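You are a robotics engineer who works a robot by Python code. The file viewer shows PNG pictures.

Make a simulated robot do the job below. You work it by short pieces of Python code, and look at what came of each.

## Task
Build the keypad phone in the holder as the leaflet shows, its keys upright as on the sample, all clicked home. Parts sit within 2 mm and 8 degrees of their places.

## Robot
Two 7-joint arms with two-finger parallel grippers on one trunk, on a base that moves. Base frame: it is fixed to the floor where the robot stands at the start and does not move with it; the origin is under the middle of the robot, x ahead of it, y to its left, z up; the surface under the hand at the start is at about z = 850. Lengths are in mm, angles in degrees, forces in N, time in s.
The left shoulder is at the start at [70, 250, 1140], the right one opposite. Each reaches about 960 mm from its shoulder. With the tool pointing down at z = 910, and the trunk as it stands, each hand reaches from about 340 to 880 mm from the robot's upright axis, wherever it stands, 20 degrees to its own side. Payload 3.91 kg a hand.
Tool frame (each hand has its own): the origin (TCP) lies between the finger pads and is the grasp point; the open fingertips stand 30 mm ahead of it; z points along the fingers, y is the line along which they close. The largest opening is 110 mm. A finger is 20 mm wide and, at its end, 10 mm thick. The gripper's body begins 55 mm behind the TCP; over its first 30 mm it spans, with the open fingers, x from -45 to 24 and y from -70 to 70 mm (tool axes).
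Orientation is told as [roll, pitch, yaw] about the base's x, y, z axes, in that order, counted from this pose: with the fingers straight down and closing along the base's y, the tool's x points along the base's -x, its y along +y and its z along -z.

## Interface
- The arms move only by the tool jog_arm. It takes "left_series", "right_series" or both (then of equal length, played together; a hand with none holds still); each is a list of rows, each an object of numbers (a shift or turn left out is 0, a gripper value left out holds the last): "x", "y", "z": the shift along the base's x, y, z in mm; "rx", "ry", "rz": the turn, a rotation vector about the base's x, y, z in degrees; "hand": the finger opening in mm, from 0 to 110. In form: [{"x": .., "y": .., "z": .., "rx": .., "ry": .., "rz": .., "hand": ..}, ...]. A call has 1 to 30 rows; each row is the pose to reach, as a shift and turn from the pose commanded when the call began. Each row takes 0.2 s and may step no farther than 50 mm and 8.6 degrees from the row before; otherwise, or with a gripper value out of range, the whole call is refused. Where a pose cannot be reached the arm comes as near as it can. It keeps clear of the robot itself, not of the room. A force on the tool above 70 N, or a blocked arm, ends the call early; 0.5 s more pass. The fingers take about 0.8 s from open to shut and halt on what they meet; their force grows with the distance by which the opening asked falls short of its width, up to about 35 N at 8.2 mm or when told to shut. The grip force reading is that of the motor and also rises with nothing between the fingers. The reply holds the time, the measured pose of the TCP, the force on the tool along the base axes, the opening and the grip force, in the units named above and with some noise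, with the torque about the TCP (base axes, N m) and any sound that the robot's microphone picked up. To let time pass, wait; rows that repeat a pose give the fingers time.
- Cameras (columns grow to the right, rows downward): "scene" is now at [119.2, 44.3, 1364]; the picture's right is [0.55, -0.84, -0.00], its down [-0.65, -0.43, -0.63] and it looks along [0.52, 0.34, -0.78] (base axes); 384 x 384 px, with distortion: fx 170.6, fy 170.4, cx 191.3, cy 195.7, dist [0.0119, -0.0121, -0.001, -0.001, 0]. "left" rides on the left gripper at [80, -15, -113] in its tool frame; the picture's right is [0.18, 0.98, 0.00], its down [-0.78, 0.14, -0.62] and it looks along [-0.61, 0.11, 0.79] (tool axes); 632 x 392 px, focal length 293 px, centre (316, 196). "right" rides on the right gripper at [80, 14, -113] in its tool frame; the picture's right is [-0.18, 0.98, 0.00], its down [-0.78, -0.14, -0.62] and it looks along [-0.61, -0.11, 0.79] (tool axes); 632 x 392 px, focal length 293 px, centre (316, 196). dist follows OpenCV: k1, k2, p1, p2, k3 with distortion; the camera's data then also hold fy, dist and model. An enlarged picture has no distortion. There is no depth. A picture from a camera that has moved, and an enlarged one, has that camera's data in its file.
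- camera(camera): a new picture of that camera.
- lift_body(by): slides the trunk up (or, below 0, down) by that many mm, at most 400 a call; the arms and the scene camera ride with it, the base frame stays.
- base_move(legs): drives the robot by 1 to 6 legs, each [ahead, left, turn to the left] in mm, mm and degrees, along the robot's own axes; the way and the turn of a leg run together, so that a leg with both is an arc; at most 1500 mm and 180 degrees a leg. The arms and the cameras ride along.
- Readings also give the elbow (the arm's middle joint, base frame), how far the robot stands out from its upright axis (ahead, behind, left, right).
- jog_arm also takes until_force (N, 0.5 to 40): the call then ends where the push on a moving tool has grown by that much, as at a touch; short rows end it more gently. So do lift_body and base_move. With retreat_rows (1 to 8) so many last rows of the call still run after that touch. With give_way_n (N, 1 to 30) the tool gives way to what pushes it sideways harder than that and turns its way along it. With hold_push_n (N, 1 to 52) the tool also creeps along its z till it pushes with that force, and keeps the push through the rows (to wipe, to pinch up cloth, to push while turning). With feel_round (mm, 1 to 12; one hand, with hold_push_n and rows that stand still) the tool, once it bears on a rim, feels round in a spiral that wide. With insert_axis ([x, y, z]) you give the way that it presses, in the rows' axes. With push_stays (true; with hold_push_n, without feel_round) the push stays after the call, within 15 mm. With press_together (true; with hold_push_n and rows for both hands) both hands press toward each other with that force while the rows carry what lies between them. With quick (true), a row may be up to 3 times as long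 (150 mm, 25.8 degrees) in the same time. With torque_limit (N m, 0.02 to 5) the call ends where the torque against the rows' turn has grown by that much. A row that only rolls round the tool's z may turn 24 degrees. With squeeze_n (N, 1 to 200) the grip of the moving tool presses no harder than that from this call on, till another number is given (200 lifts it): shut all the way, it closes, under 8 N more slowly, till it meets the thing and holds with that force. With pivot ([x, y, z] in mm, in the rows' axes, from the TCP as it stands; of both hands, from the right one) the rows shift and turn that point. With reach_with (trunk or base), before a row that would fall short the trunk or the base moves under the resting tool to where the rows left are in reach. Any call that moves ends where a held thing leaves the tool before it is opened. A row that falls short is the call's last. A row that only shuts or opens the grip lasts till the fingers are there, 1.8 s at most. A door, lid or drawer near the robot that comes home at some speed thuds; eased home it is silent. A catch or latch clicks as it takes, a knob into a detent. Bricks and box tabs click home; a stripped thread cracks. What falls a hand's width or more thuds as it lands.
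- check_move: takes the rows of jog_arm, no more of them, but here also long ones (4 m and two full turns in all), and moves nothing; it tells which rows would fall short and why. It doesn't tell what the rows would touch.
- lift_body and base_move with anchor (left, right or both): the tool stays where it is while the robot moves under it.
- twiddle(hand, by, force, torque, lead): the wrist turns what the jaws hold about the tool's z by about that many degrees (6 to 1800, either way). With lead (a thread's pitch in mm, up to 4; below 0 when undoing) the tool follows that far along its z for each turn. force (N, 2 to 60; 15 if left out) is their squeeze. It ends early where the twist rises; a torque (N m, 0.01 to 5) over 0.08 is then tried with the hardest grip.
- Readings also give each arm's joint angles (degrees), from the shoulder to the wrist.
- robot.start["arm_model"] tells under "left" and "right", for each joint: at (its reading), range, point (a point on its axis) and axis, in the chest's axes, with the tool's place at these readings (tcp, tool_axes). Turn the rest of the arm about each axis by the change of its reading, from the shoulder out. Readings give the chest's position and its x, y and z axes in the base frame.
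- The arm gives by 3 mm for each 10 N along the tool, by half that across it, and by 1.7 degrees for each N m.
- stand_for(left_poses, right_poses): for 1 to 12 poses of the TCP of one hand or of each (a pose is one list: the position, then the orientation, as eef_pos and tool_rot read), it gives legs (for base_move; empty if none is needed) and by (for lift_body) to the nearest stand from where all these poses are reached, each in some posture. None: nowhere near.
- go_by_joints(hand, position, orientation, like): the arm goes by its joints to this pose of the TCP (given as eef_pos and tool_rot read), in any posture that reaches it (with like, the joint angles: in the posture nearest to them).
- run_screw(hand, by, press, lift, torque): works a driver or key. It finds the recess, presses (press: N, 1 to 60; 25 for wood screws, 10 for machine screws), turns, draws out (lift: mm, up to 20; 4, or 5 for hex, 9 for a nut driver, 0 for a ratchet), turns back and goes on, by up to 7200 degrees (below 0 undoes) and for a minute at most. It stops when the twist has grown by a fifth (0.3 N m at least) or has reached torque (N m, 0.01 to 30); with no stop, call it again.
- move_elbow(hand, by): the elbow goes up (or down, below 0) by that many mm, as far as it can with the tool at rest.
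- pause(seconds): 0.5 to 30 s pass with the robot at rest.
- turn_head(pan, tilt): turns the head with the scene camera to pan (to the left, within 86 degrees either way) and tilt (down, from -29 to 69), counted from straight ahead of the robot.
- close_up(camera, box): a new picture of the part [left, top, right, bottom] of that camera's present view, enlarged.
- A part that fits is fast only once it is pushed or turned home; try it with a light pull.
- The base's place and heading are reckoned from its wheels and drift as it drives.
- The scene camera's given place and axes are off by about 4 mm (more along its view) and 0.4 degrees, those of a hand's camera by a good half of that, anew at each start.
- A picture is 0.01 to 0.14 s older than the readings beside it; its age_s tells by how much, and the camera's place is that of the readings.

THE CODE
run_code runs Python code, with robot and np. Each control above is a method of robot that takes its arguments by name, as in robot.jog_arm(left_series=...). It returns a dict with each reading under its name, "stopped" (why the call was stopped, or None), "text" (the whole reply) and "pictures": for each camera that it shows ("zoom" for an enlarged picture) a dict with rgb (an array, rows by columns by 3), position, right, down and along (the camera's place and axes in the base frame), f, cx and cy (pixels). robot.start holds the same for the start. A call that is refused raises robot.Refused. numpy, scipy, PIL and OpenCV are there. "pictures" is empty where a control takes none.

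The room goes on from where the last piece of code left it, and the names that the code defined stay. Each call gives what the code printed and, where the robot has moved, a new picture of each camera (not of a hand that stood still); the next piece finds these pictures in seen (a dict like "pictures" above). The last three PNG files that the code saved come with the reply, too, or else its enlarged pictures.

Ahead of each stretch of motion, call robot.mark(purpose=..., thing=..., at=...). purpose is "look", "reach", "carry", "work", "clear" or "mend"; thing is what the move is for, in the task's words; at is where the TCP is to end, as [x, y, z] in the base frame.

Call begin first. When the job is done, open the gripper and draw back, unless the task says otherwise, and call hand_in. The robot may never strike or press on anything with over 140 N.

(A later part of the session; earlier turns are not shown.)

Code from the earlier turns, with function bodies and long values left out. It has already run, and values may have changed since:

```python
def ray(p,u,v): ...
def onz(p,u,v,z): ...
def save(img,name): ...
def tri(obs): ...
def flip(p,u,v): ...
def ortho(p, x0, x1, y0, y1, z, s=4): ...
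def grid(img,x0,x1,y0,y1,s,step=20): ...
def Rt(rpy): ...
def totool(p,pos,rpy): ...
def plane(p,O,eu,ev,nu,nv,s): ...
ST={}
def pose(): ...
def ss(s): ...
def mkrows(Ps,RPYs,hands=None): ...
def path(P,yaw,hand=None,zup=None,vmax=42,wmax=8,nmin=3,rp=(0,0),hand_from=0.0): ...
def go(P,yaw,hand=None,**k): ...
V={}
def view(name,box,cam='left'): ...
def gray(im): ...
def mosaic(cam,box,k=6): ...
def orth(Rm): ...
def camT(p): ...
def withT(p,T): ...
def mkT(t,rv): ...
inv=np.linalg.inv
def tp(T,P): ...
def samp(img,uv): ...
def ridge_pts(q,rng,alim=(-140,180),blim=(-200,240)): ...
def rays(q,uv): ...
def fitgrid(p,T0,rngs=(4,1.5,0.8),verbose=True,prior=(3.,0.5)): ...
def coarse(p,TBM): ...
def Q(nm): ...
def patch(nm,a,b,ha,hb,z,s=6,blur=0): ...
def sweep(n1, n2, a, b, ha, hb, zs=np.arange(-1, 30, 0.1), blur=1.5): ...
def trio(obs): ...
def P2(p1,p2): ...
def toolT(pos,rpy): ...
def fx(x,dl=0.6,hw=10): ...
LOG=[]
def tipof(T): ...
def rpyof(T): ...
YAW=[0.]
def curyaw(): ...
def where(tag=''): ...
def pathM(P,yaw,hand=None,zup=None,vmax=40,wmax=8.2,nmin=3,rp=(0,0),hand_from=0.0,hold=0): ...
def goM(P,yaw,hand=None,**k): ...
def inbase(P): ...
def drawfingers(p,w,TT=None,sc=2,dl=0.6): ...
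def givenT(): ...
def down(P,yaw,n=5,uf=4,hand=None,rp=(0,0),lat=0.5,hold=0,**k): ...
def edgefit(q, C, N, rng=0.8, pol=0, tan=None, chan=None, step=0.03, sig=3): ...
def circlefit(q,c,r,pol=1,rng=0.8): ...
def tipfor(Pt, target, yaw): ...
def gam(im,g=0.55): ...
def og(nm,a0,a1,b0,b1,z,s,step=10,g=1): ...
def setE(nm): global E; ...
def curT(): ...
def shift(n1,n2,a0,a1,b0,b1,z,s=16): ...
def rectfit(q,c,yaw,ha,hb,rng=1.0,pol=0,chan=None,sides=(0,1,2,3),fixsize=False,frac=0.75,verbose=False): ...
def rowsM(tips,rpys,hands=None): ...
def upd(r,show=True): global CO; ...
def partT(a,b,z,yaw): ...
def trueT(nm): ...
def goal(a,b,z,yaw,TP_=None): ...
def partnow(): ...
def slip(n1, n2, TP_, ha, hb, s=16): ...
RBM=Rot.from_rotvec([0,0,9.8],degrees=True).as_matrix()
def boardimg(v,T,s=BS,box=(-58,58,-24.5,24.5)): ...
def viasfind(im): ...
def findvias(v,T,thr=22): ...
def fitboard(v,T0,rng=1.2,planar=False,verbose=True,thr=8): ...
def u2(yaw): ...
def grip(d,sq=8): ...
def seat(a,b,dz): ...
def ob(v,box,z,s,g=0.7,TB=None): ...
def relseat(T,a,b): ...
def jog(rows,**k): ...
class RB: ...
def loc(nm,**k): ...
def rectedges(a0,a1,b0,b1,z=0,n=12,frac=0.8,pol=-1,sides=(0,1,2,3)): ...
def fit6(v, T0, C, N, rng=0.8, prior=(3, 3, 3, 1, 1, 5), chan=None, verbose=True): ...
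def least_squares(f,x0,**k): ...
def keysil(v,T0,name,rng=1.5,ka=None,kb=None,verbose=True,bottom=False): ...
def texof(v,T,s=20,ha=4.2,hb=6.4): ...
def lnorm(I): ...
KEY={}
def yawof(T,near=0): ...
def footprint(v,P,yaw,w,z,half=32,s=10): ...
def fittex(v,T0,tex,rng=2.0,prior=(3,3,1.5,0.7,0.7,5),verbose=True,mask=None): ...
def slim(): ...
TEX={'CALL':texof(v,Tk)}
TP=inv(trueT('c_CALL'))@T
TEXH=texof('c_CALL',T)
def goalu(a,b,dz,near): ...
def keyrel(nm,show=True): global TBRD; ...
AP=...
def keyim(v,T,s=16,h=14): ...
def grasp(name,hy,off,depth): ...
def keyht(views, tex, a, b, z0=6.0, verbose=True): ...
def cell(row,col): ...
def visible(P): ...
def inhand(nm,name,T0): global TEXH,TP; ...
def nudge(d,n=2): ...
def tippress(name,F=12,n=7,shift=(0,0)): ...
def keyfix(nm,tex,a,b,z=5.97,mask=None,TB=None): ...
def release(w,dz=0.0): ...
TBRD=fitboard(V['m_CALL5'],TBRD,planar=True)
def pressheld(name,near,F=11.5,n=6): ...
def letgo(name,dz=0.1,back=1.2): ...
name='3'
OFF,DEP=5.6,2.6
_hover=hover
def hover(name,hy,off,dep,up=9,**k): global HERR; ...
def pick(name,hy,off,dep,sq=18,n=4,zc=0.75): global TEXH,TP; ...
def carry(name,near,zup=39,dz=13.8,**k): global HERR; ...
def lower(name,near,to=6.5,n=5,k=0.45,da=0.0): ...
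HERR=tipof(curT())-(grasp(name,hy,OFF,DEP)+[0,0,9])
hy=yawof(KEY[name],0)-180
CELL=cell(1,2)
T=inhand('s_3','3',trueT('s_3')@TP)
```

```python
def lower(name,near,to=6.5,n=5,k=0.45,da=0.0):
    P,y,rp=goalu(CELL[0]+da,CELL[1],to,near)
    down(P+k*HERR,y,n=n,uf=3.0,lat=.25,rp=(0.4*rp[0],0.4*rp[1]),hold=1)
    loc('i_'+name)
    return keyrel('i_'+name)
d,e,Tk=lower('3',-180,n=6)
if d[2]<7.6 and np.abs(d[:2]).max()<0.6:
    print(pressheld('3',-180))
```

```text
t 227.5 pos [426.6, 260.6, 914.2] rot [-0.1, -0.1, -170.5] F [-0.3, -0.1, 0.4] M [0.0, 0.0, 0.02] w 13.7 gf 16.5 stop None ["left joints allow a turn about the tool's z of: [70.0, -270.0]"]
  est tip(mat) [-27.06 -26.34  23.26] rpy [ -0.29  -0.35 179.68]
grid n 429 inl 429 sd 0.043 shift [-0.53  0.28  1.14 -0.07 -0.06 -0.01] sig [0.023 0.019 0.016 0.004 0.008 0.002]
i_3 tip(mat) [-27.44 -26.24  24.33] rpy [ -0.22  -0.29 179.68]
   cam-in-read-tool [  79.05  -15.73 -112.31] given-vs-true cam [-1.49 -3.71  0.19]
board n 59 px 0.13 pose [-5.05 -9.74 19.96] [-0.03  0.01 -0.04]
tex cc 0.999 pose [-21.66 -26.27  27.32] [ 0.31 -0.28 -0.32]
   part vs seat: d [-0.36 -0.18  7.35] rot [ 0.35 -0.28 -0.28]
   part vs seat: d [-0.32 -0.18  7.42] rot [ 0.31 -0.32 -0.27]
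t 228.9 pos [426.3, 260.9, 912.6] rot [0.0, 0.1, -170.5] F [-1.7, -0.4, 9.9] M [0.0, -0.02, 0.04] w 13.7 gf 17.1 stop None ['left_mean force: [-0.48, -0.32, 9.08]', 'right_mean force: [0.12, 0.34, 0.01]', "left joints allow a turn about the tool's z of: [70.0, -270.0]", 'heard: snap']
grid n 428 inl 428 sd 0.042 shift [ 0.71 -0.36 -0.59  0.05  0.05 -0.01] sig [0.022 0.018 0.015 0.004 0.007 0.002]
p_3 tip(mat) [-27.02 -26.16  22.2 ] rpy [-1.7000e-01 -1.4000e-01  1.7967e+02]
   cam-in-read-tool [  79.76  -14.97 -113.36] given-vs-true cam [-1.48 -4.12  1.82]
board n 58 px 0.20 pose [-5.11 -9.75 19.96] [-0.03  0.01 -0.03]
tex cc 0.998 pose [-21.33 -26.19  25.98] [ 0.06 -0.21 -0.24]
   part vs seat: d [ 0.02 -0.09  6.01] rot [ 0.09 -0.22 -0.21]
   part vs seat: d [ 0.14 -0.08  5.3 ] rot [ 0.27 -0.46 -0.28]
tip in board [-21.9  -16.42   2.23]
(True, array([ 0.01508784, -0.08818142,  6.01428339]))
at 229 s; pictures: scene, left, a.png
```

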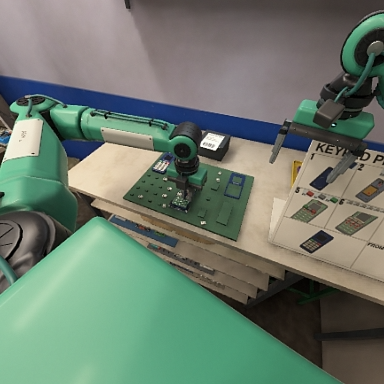

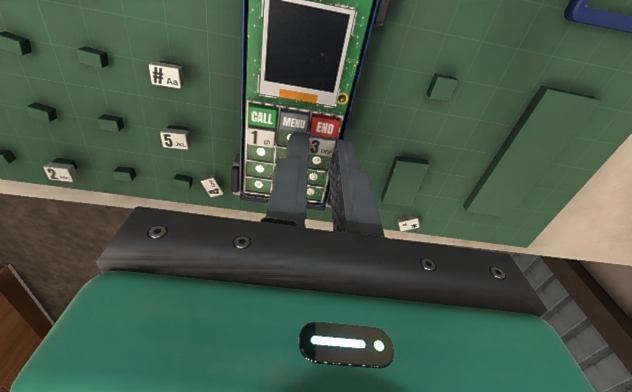

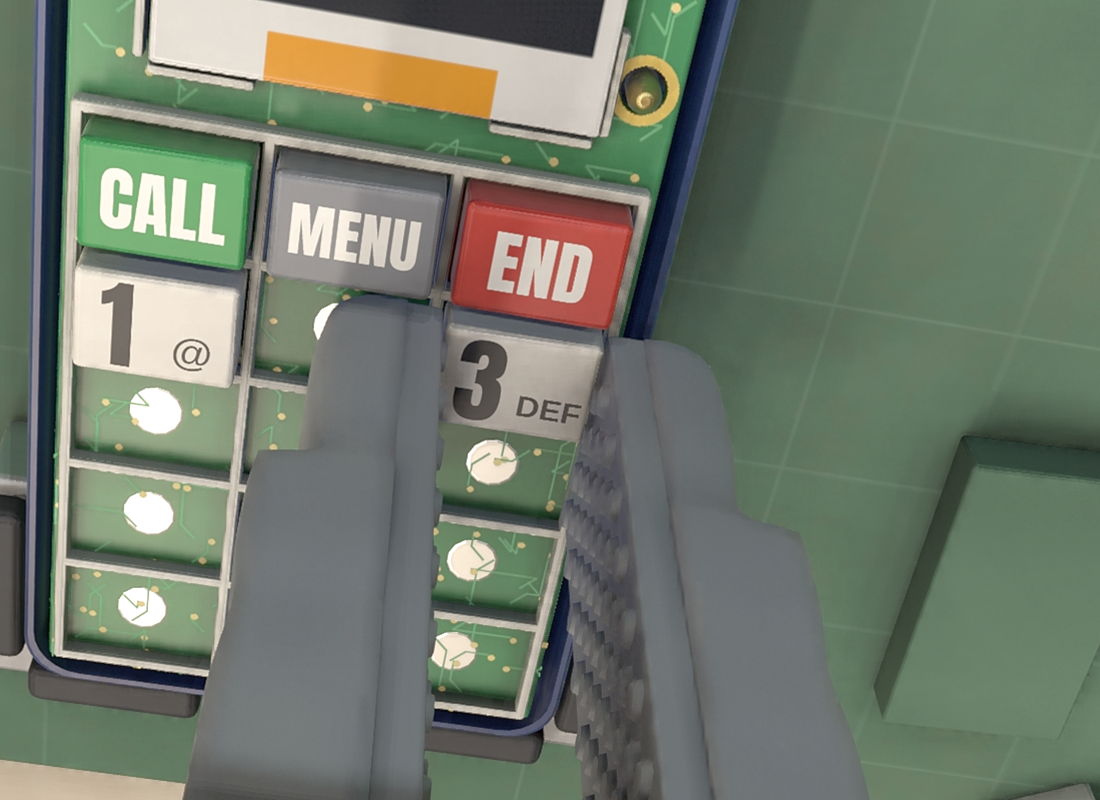

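```python
r=letgo('3',dz=0.4)
assert 'pop' not in r['text']
name='2'; hy=yawof(KEY[name],0)-180; OFF,DEP=3.5,1.35
hover(name,hy,OFF,DEP,zup=35)
```

```text
t 230.3 pos [424.7, 261.0, 915.3] rot [-0.1, -0.1, -170.5] F [0.1, 0.0, 0.4] M [0.02, -0.01, 0.02] w 22.6 gf 0.0 stop None ["left joints allow a turn about the tool's z of: [70.0, -270.0]"]
t 233.0 pos [346.4, 408.4, 910.1] rot [0.2, 0.1, -168.8] F [0.4, 1.2, 0.1] M [-0.01, -0.01, 0.0] w 22.6 gf 0.0 stop None ["left joints allow a turn about the tool's z of: [40.0, -290.0]"]
  est tip(mat) [-80.57 132.72  20.41] rpy [ 2.0000e-02 -1.4000e-01 -1.7863e+02]
grid n 250 inl 250 sd 0.041 shift [ 0.03  1.01 -0.21 -0.11 -0.06 -0.02] sig [0.056 0.032 0.026 0.01  0.018 0.005]
h_2 tip(mat) [-80.38 133.48  20.14] rpy [ 1.3000e-01 -8.0000e-02 -1.7865e+02]
   cam-in-read-tool [  80.77  -17.8  -112.92] given-vs-true cam [-0.53 -2.35  1.  ]
key 2 [-76.41 134.07  13.  ] yaw 1.42 res 0.012 [(2, 333, -0.0), (3, 272, -0.0)]
moved [-0.08 -0.01  0.  ]
hover err [-0.55 -0.51 -0.51]
at 233 s; pictures: scene, left, a.png
```

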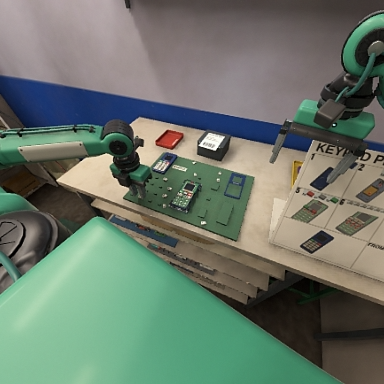

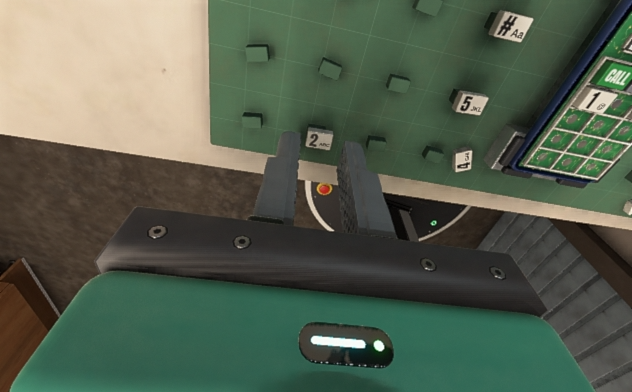

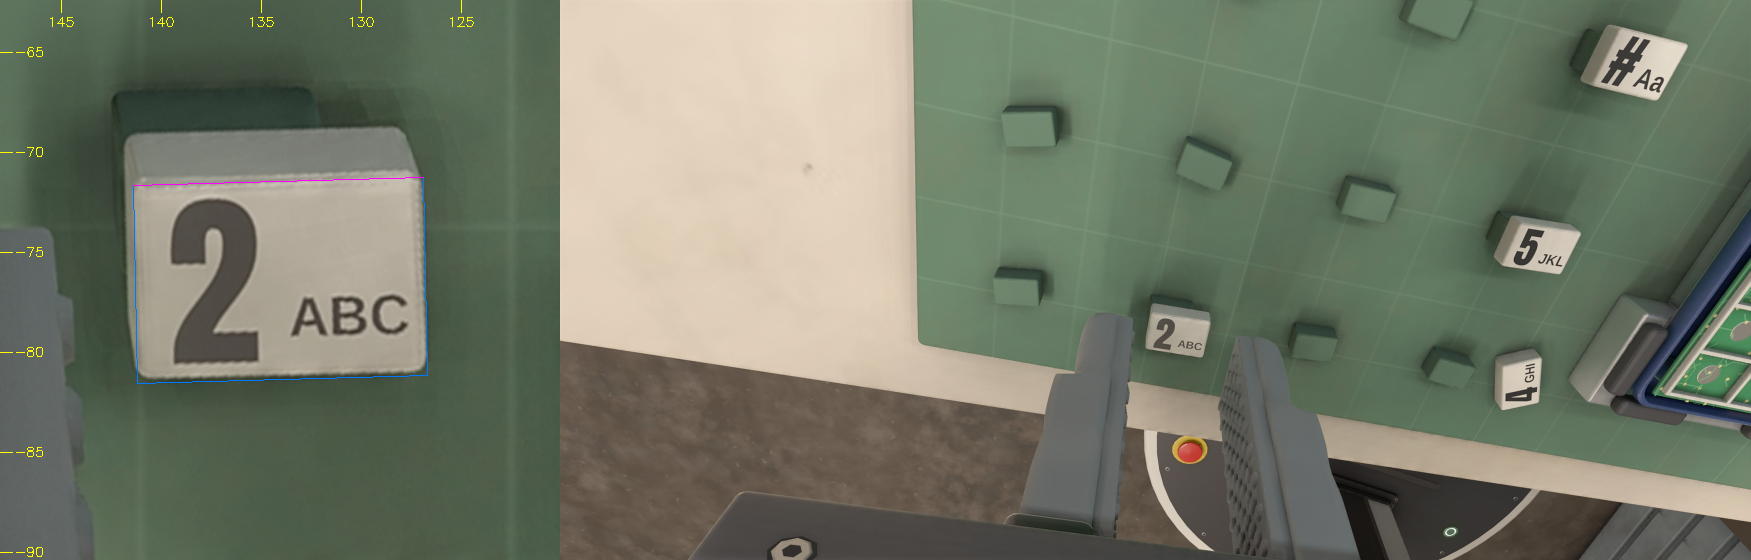

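```python
hy=yawof(KEY[name],0)-180
pick(name,hy,OFF,1.45,sq=8)
```

```text
t 234.6 pos [347.1, 409.6, 900.6] rot [0.1, 0.4, -168.5] F [0.0, 0.8, 0.4] M [0.01, 0.0, 0.02] w 22.6 gf 0.1 stop None ["left joints allow a turn about the tool's z of: [40.0, -290.0]"]
  est tip(mat) [-79.36 134.62  10.64] rpy [ 3.0000e-02  2.2000e-01 -1.7835e+02]
grid n 239 inl 239 sd 0.042 shift [-0.64 -1.19  0.69  0.    0.03  0.11] sig [0.055 0.035 0.027 0.011 0.019 0.005]
g_2 tip(mat) [-80.04 133.28  11.36] rpy [ 2.0000e-02  1.9000e-01 -1.7824e+02]
   cam-in-read-tool [  80.92  -15.44 -114.06] given-vs-true cam [ 0.39 -3.51  1.46]
key 2 [-76.41 134.06  13.  ] yaw 1.37 res 0.009 [(2, 346, -0.01), (3, 253, 0.0)]
err [0.13 0.7  0.19]
t 235.7 pos [346.9, 409.9, 901.7] rot [0.2, 0.4, -168.6] F [0.7, -0.1, 0.5] M [-0.02, -0.02, -0.01] w 13.9 gf 9.5 stop None ["left joints allow a turn about the tool's z of: [40.0, -290.0]"]
grid n 244 inl 244 sd 0.043 shift [ 0.99  0.62 -0.85  0.02  0.04 -0.04] sig [0.055 0.035 0.028 0.011 0.019 0.005]
c_2 tip(mat) [-79.29 134.28  11.66] rpy [ 1.0000e-01  1.6000e-01 -1.7838e+02]
   cam-in-read-tool [  81.53  -15.57 -111.49] given-vs-true cam [ 0.01 -3.99 -0.26]
tex cc 0.980 pose [-76.68 134.32  12.83] [-0.13  0.08  1.8 ]
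in hand x 2.62 y 0.04 depth 1.16
tex cc 0.980 pose [-76.59 134.34  12.99] [-0.02 -0.02  1.76]
on the support: in hand x 2.71 y 0.02 depth 1.32
at 236 s; pictures: scene, left, a.png
```

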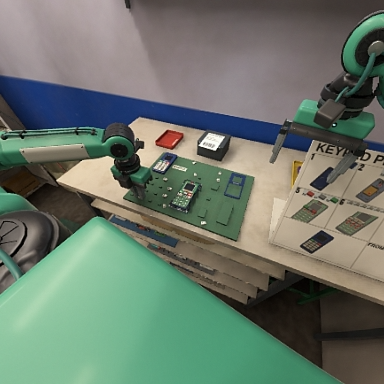

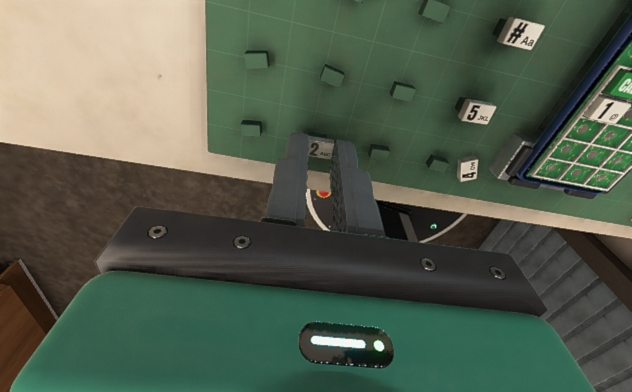

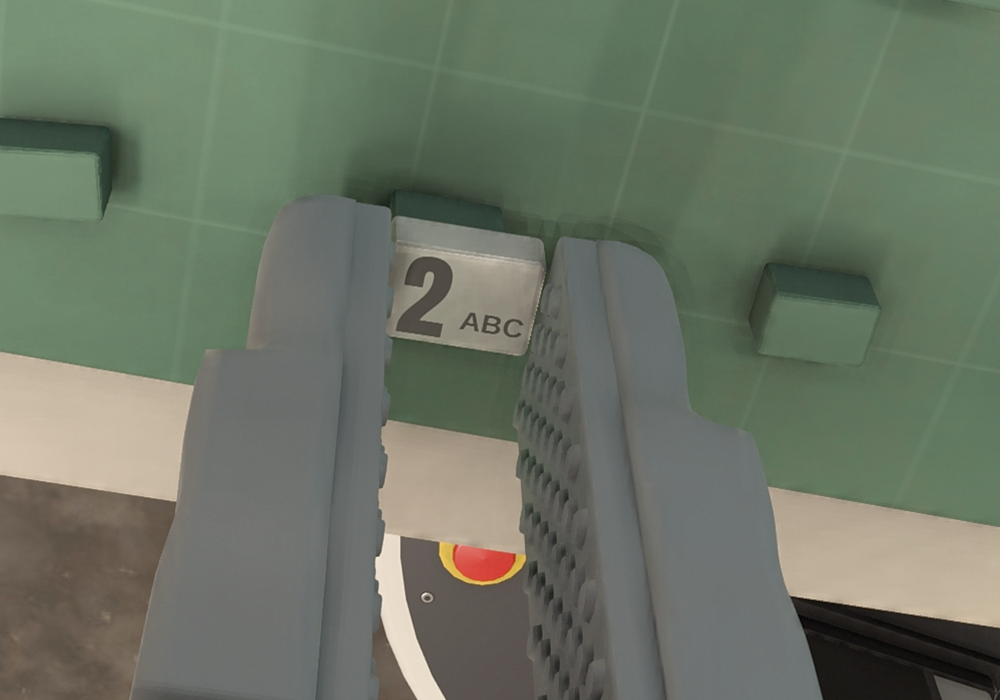

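```python
CELL=cell(1,1)
d,e,Tk=carry('2',-180,dz=14.6,zup=41)
T=inhand('s_2','2',trueT('s_2')@TP); relseat(T,*CELL)
```

```text
t 238.0 pos [426.7, 278.6, 922.3] rot [0.1, 0.0, -170.0] F [-0.5, -0.3, 0.4] M [0.02, 0.02, -0.04] w 13.9 gf 9.0 stop None ['left_mean force: [0.31, -0.25, -0.12]', 'right_mean force: [0.15, 0.4, 0.07]', "left joints allow a turn about the tool's z of: [60.0, -270.0]"]
  est tip(mat) [-23.08  -8.65  31.8 ] rpy [ 1.0000e-02 -2.4000e-01 -1.7978e+02]
grid n 516 inl 516 sd 0.044 shift [-1.3   0.14  1.34  0.07 -0.09  0.04] sig [0.022 0.017 0.014 0.003 0.007 0.002]
s_2 tip(mat) [-24.14  -8.38  32.99] rpy [-6.0000e-02 -1.6000e-01 -1.7974e+02]
   cam-in-read-tool [  78.05  -16.3  -113.63] given-vs-true cam [-2.47 -3.44  0.92]
hover err [-0.1   1.33 -0.25]
board n 46 px 0.12 pose [-5.58 -9.73 19.96] [-0.03  0.01 -0.04]
tex cc 0.983 pose [-21.38  -8.37  34.4 ] [0.04 0.44 0.51]
   part vs seat: d [ 0.42  1.35 14.44] rot [0.07 0.44 0.55]
   part vs seat: d [ 0.37  1.33 14.34] rot [0.18 0.29 0.44]
tex cc 0.974 pose [-21.47  -8.39  34.24] [0.03 0.45 0.47]
in hand x 2.67 y 0.02 depth 1.26
   part vs seat: d [ 0.33  1.33 14.28] rot [0.06 0.45 0.51]
at 238 s; pictures: scene, left, a.png
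```

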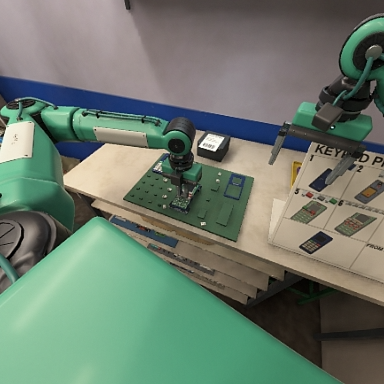

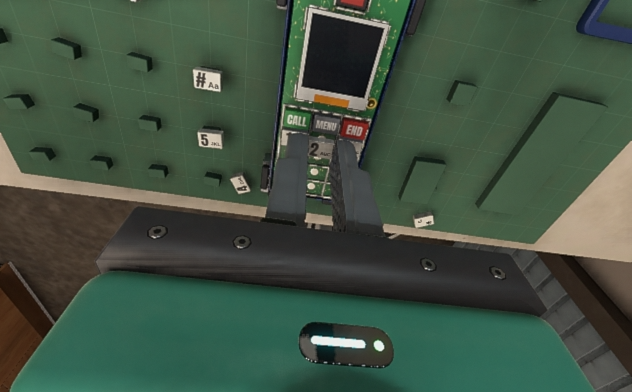

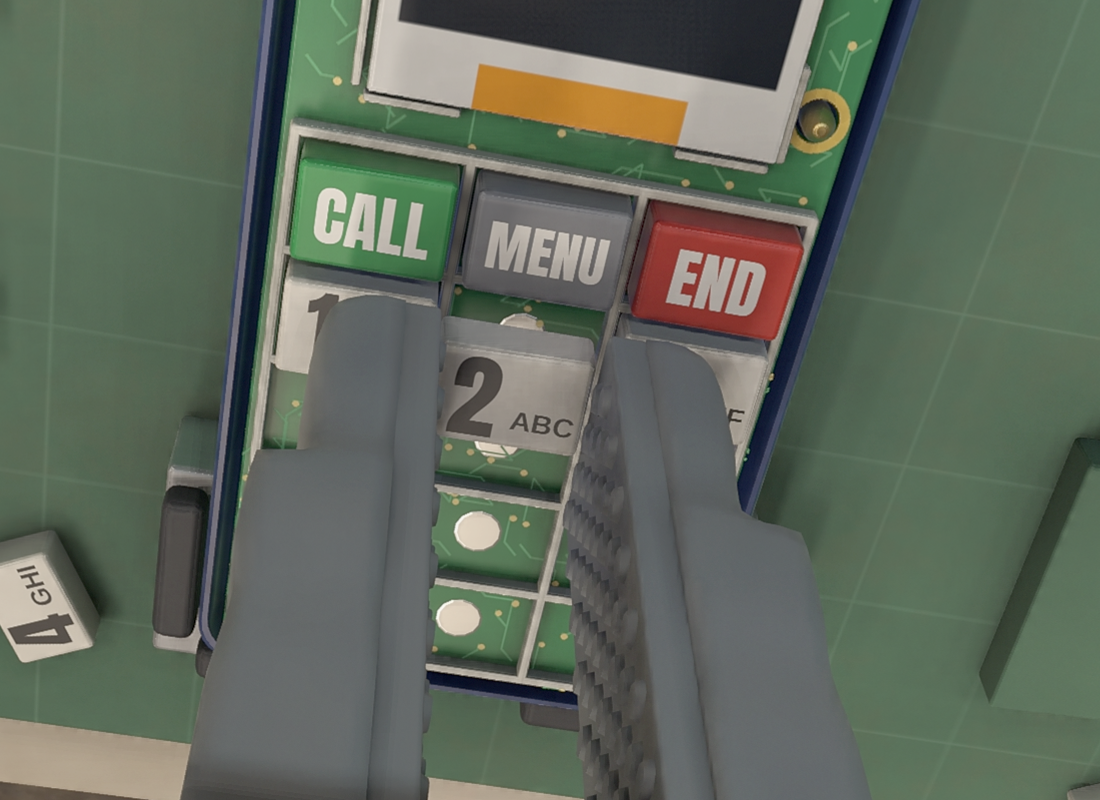

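```python
d,e,Tk=lower('2',-180,to=7.4,n=6,k=0.35)
print('tip in board',tp(inv(TBRD),tipof(curT())).round(2))
```

```text
t 239.8 pos [426.1, 275.2, 915.5] rot [0.0, 0.4, -170.8] F [-0.5, 0.3, 1.0] M [-0.01, 0.01, 0.02] w 13.9 gf 9.1 stop stopped in row 7 (left hand): the force on the tool changed by as much as was asked; the commanded pose now lies on the row's line, as far along as the tool got ["left joints allow a turn about the tool's z of: [60.0, -270.0]", "stopped in row 7 (left hand): the force on the tool changed by as much as was asked; the commanded pose now lies on the row's line, as far along as the tool got"]
  est tip(mat) [-25.12 -11.56  26.18] rpy [-1.6000e-01  2.4000e-01  1.7946e+02]
grid n 490 inl 490 sd 0.042 shift [ 0.34  0.79 -0.33  0.    0.05 -0.2 ] sig [0.02  0.016 0.014 0.003 0.007 0.002]
i_2 tip(mat) [-24.96 -10.47  25.92] rpy [-1.6000e-01  1.9000e-01  1.7925e+02]
   cam-in-read-tool [  79.7   -16.19 -113.35] given-vs-true cam [-1.13 -4.31  0.95]
board n 41 px 0.11 pose [ -5.61 -10.2   19.96] [-0.03  0.01 -0.14]
tex cc 0.997 pose [-21.79 -10.55  27.08] [-0.02 -0.11 -0.48]
   part vs seat: d [ 0.05 -0.39  7.12] rot [ 0.02 -0.11 -0.33]
   part vs seat: d [-0.46 -0.37  7.23] rot [ 0.16  0.1  -0.39]
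tip in board [-19.35  -0.32   5.96]
at 240 s; pictures: scene, left, a.png
```

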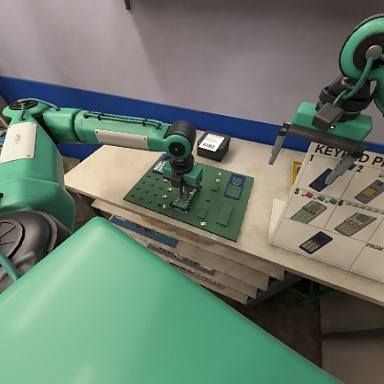

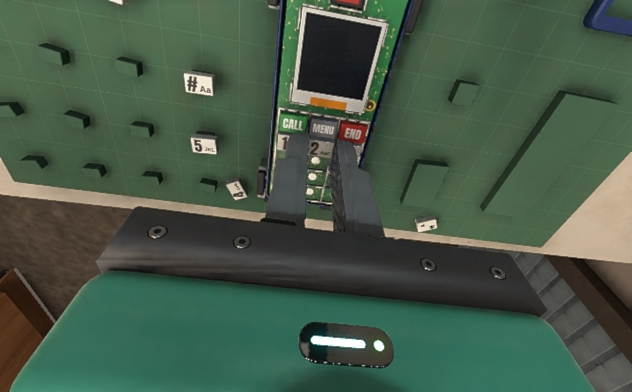

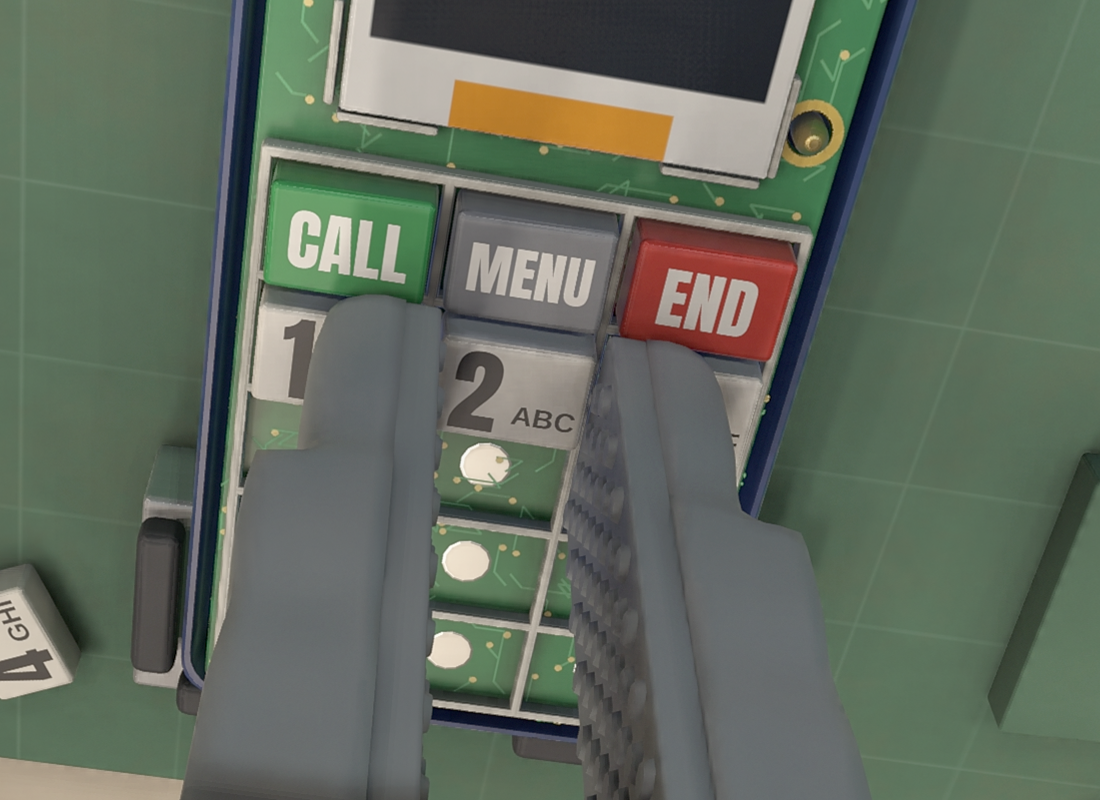

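```python
def dropin(name,dz=0.4):
    r=upd(robot.jog_arm(left_series=[{'z':dz},{'z':dz,'hand':round(ST['left_grip_width']+8.6,1)}]))
    global TBRD
    loc('r_'+name); TBRD=fitboard(V['r_'+name],TBRD,planar=True)
    x=keyht(['r_'+name],TEX[name],*CELL,z0=7.2)
    save(gam(V['r_'+name]['rgb'][500:1300,1050:2150],0.7),'b')
    ok=('pop' not in r['text']) and abs(x[2])<0.5 and np.abs(x[:2]).max()<0.7 and np.abs(x[3:5]).max()<2
    return ok
def tippress(name,F=12,n=7,shift=(0,0)):
    robot.mark(purpose='work',thing=name+' key',at=inbase(np.r_[tipof(curT())[:2]+shift,TBRD[2,3]+6]))
    z0=tipof(curT())[2]-TBRD[2,3]; up=10.4-z0
    s=RBM@np.array([shift[0],shift[1],0.]); b={'x':float(s[0]),'y':float(s[1])}
    rows=[{'z':float(0.8*up)},dict(b,z=float(up)),dict(b,z=float(up),hand=2),dict(b,z=float(up-1.7))]
    r0=upd(robot.jog_arm(left_series=rows,squeeze_n=16))
    assert ST['left_grip_width']<4
    r=upd(robot.jog_arm(left_series=[{}]*n,hold_push_n=F))
    loc('p_'+name); print('tip in board',tp(inv(TBRD),tipof(curT())).round(2))
    save(gam(V['p_'+name]['rgb'][500:1300,1050:2150],0.7),'a')
    return 'snap' in r['text']
if dropin('2'): print(tippress('2'))
```

```text
t 240.5 pos [425.4, 275.4, 916.1] rot [0.0, 0.4, -170.9] F [0.4, -0.5, -0.3] M [-0.01, 0.0, -0.01] w 23.1 gf 0.4 stop None ["left joints allow a turn about the tool's z of: [60.0, -270.0]"]
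grid n 483 inl 483 sd 0.041 shift [ 1.48 -0.56 -0.7  -0.03  0.08  0.12] sig [0.019 0.016 0.013 0.003 0.006 0.002]
r_2 tip(mat) [-24.31 -10.97  25.95] rpy [-1.3000e-01  1.1000e-01  1.7927e+02]
   cam-in-read-tool [  81.54  -15.42 -112.13] given-vs-true cam [-0.77 -4.54  0.45]
board n 56 px 0.12 pose [ -5.37 -10.21  19.96] [-0.03  0.01 -0.14]
seated: da 0.09 db -0.28 top 7.11 rot [-0.01  0.16 -0.28] cc 0.998
t 242.8 pos [425.8, 277.5, 920.4] rot [0.0, 0.4, -170.8] F [0.0, 0.7, 0.0] M [0.0, 0.01, 0.0] w 0.2 gf 7.8 stop None ["left joints allow a turn about the tool's z of: [60.0, -270.0]"]
t 244.4 pos [426.5, 277.2, 916.5] rot [0.0, 0.5, -170.9] F [-1.1, -0.2, 11.2] M [0.03, -0.01, -0.03] w 0.2 gf 8.2 stop None ['left_mean force: [-0.94, 0.33, 9.31]', 'right_mean force: [-0.01, -0.23, 0.02]', "left joints allow a turn about the tool's z of: [60.0, -270.0]", 'heard: snap']
grid n 501 inl 501 sd 0.042 shift [-1.82 -1.01 -0.54 -0.12 -0.07 -0.07] sig [0.02  0.016 0.014 0.003 0.007 0.002]
p_2 tip(mat) [-24.51 -10.6   25.74] rpy [-1.000e-02  2.800e-01  1.792e+02]
   cam-in-read-tool [  78.64  -15.11 -111.32] given-vs-true cam [-1.85 -3.81  0.15]
tip in board [-19.15  -0.43   5.78]
True
at 244 s; pictures: scene, left, b.png, a.png
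```

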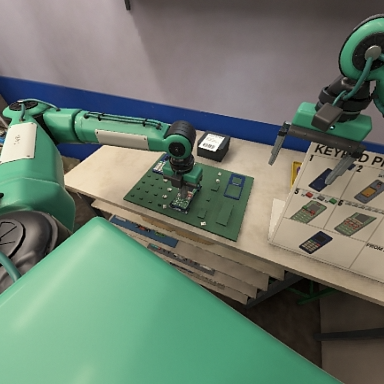

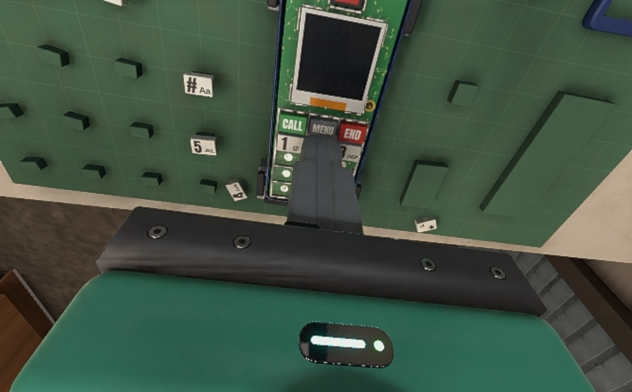

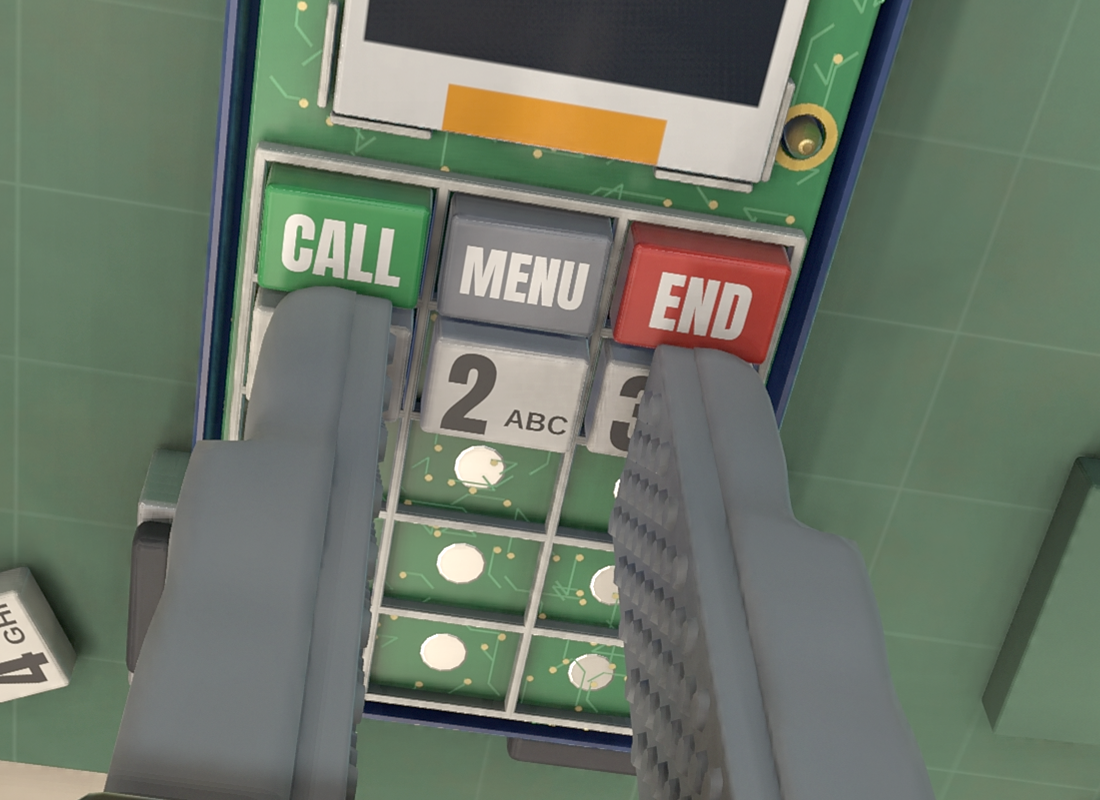

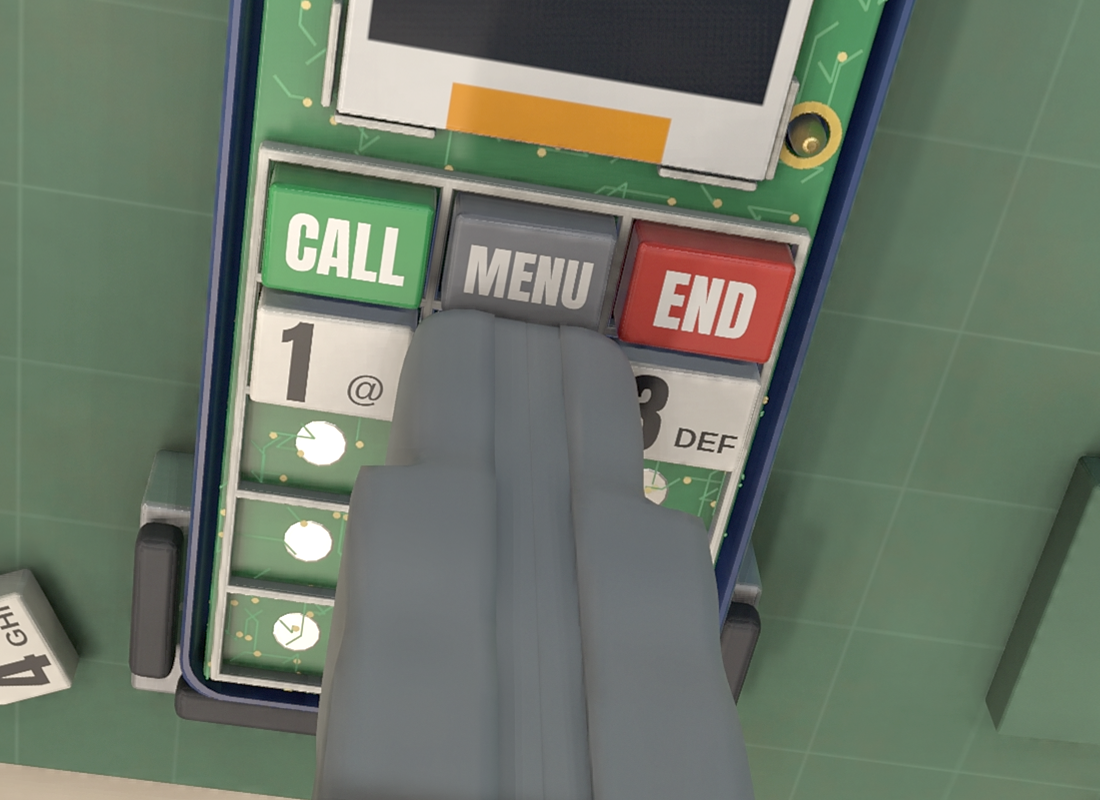

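```python
KEY['4']=keysil('p_2',partT(*AP['4']),'4',rng=2.0)
KEY['4']=keysil('p_2',KEY['4'],'4',rng=1.0)
K4=keysil('c_2',KEY['4'],'4',rng=1.0)
hy=yawof(KEY['4'],115)-180
G=grasp('4',hy,5.3,2.3)
save(np.hstack([footprint('c_2',G,hy,21,0,half=36),footprint('c_2',G,hy,21,11,half=36)]),'a')
save(np.hstack([footprint('p_2',G,hy,21,0,half=36),footprint('p_2',G,hy,21,11,half=36)]),'b')
print(G,hy)
```

```text
key 4 [-77.64  38.87   6.  ] yaw 116.32 res 0.059 [(0, 490, -0.0), (1, 1, 0.02)]
key 4 [-77.6   38.89   6.  ] yaw 116.21 res 0.047 [(0, 488, 0.0), (1, 1, 0.0)]
key 4 [-77.    39.17   6.  ] yaw 116.47 res 0.027 [(1, 1, 0.08), (2, 435, 0.01)]
[-75.25835607  34.13527234   3.7       ] -63.7891246788367
at 244 s; pictures: a.png, b.png
```

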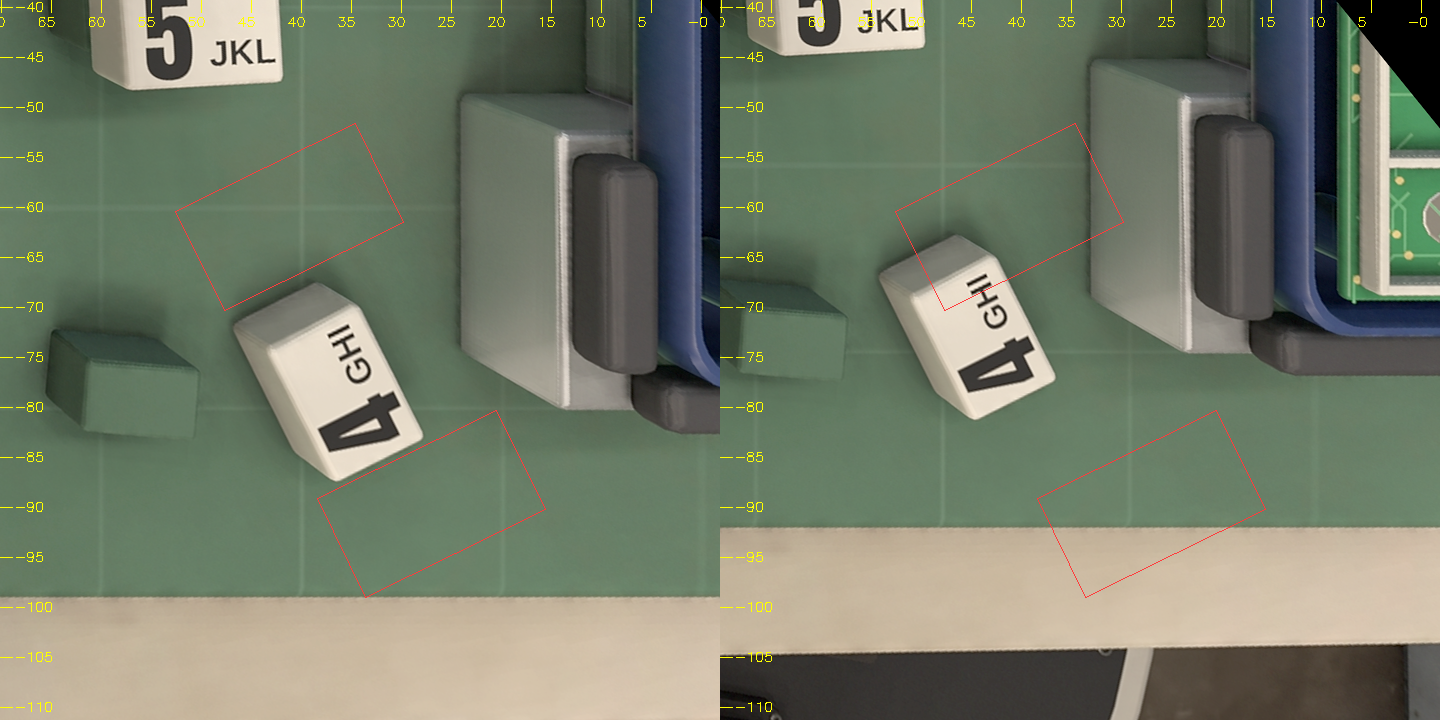

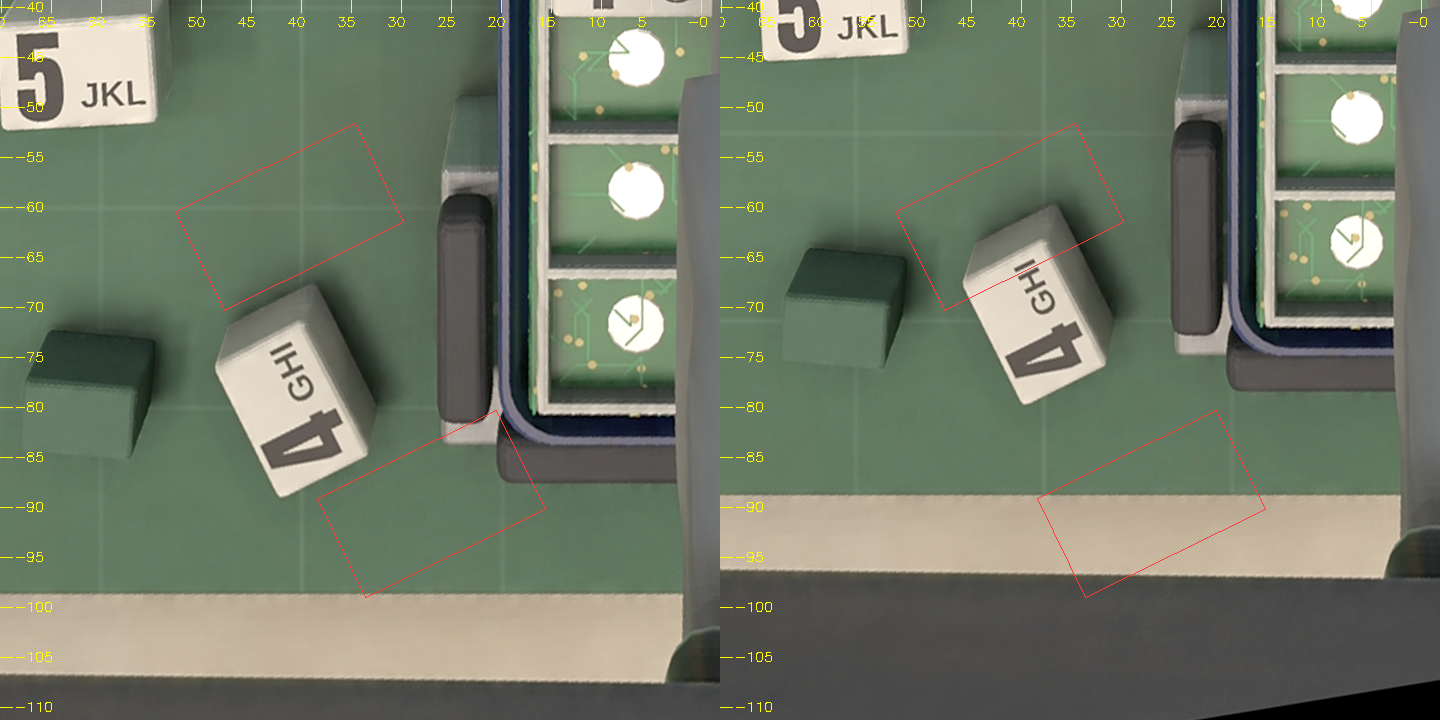

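```python
T0=partT(-76.3,39.5,6,116.3)
for nm in ['p_2','c_2','i_2']:
    K4=keysil(nm,T0,'4',rng=2.5); K4=keysil(nm,K4,'4',rng=1.0)
KEY['4']=K4
save(np.hstack([keyim('p_2',K4,20),keyim('c_2',K4,20)]),'a')
save(np.hstack([og('c_2',-90,-60,10,40,0,20,5,.7),og('p_2',-90,-60,10,40,11.5,20,5,.7),og('c_2',-90,-60,10,40,11.5,20,5,.7)]),'b')
```

```text
key 4 [-75.69  39.84   6.  ] yaw 116.48 res 0.006 [(0, 492, -0.0), (1, 407, 0.0)]
key 4 [-75.69  39.84   6.  ] yaw 116.50 res 0.004 [(0, 492, 0.0), (1, 408, 0.0)]
key 4 [-75.7   39.83   6.  ] yaw 116.69 res 0.006 [(1, 460, 0.0), (2, 433, 0.0)]
key 4 [-75.7   39.83   6.  ] yaw 116.65 res 0.007 [(1, 458, 0.0), (2, 434, 0.01)]
key 4 [-75.7   39.84   6.  ] yaw 116.50 res 0.006 [(0, 440, -0.0), (1, 369, 0.0)]
key 4 [-75.7   39.84   6.  ] yaw 116.56 res 0.009 [(0, 440, -0.0), (1, 368, 0.01)]
at 244 s; pictures: a.png, b.png
```

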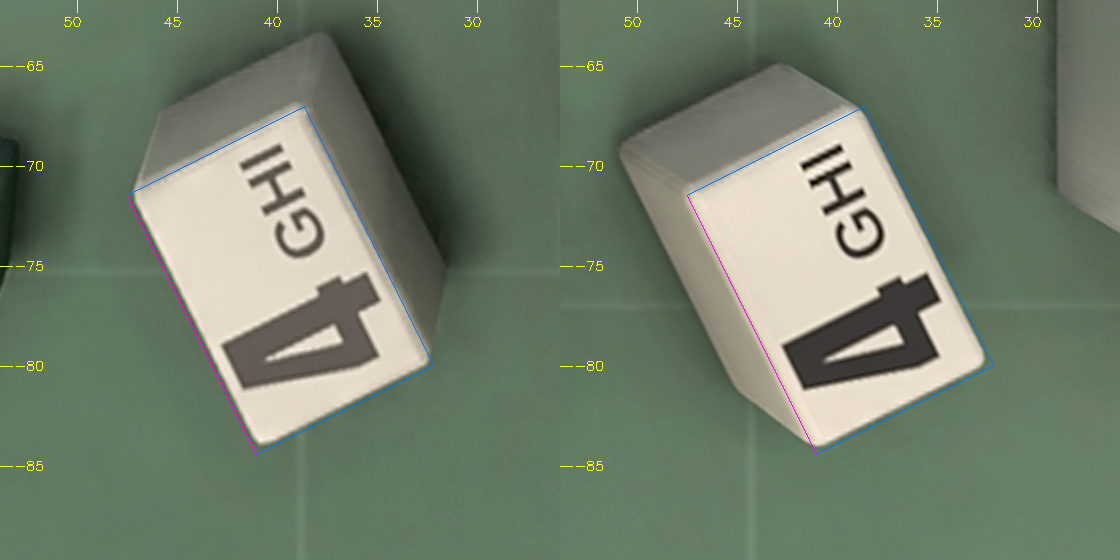

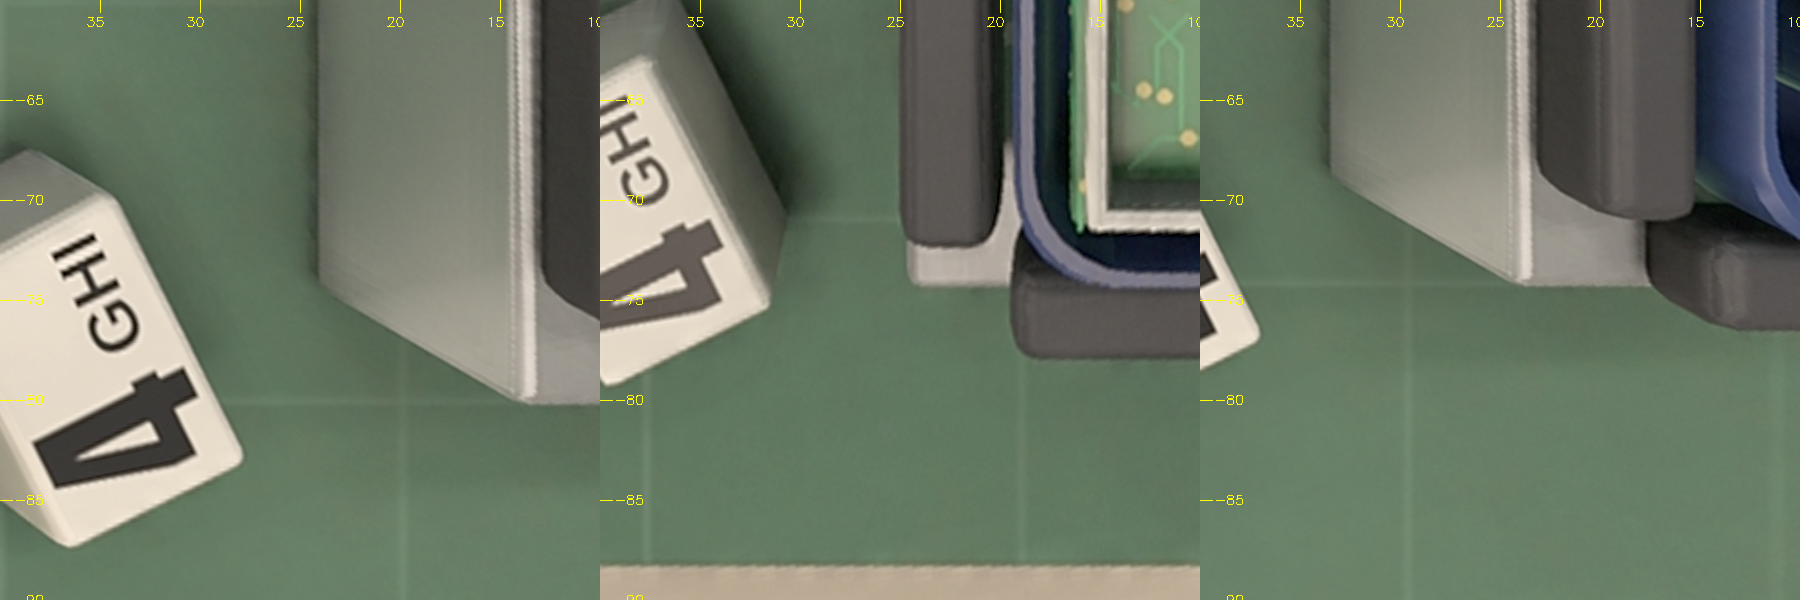

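```python
SIDE={}
def grasp(name,hy,off,depth):
    K=KEY[name]; return K[:3,3]-off*K[:3,0]+SIDE.get(name,0)*K[:3,1]+[0,0,-depth]
def liftoff(name):
    robot.mark(purpose='clear',thing=name+' key',at=inbase(tipof(curT())+[0,0,8]))
    T0=curT(); p0=tipof(T0); r0=rpyof(T0)
    return upd(robot.jog_arm(left_series=rowsM([p0+[0,0,1.5],p0+[0,0,5]],[r0]*2)))
SIDE['4']=2.5
name='4'; hy=yawof(KEY[name],115)-180; OFF,DEP=5.2,2.3
print(grasp(name,hy,OFF,DEP),hy)
r=liftoff('2'); assert 'pop' not in r['text']
hover(name,hy,OFF,DEP,up=17,zup=35,hand=25,hand_from=0.2)
save(footprint('h_4',grasp(name,hy,OFF,DEP),hy,25,0,half=36),'b')
```

```text
[-75.6113713  34.0720521   3.7      ] -63.4387698452323
t 245.2 pos [425.5, 275.7, 921.5] rot [0.0, 0.4, -170.8] F [0.6, -0.2, 0.0] M [-0.04, -0.02, 0.0] w 0.2 gf 7.8 stop None ["left joints allow a turn about the tool's z of: [60.0, -270.0]"]
t 249.8 pos [369.4, 312.6, 910.4] rot [-0.2, 0.2, -53.7] F [1.1, -0.3, -0.3] M [-0.01, 0.0, -0.02] w 25.0 gf 0.1 stop None ["left joints allow a turn about the tool's z of: [180.0, -160.0]"]
  est tip(mat) [-75.1   34.15  19.84] rpy [ -0.39   0.31 -63.6 ]
grid n 324 inl 324 sd 0.040 shift [ 1.17  0.73  0.46 -0.17 -0.16  0.07] sig [0.014 0.031 0.025 0.009 0.006 0.004]
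h_4 tip(mat) [-73.44  34.5   20.63] rpy [ -0.32   0.09 -63.53]
   cam-in-read-tool [  81.99  -13.67 -113.17] given-vs-true cam [ 2.32 -0.91  0.67]
key 4 [-75.7   39.81   6.  ] yaw 116.64 res 0.013 [(2, 333, -0.01), (3, 339, 0.01)]
moved [-0.   -0.03  0.  ]
hover err [ 2.17  0.43 -0.07]
at 250 s; pictures: scene, left, a.png, b.png
```

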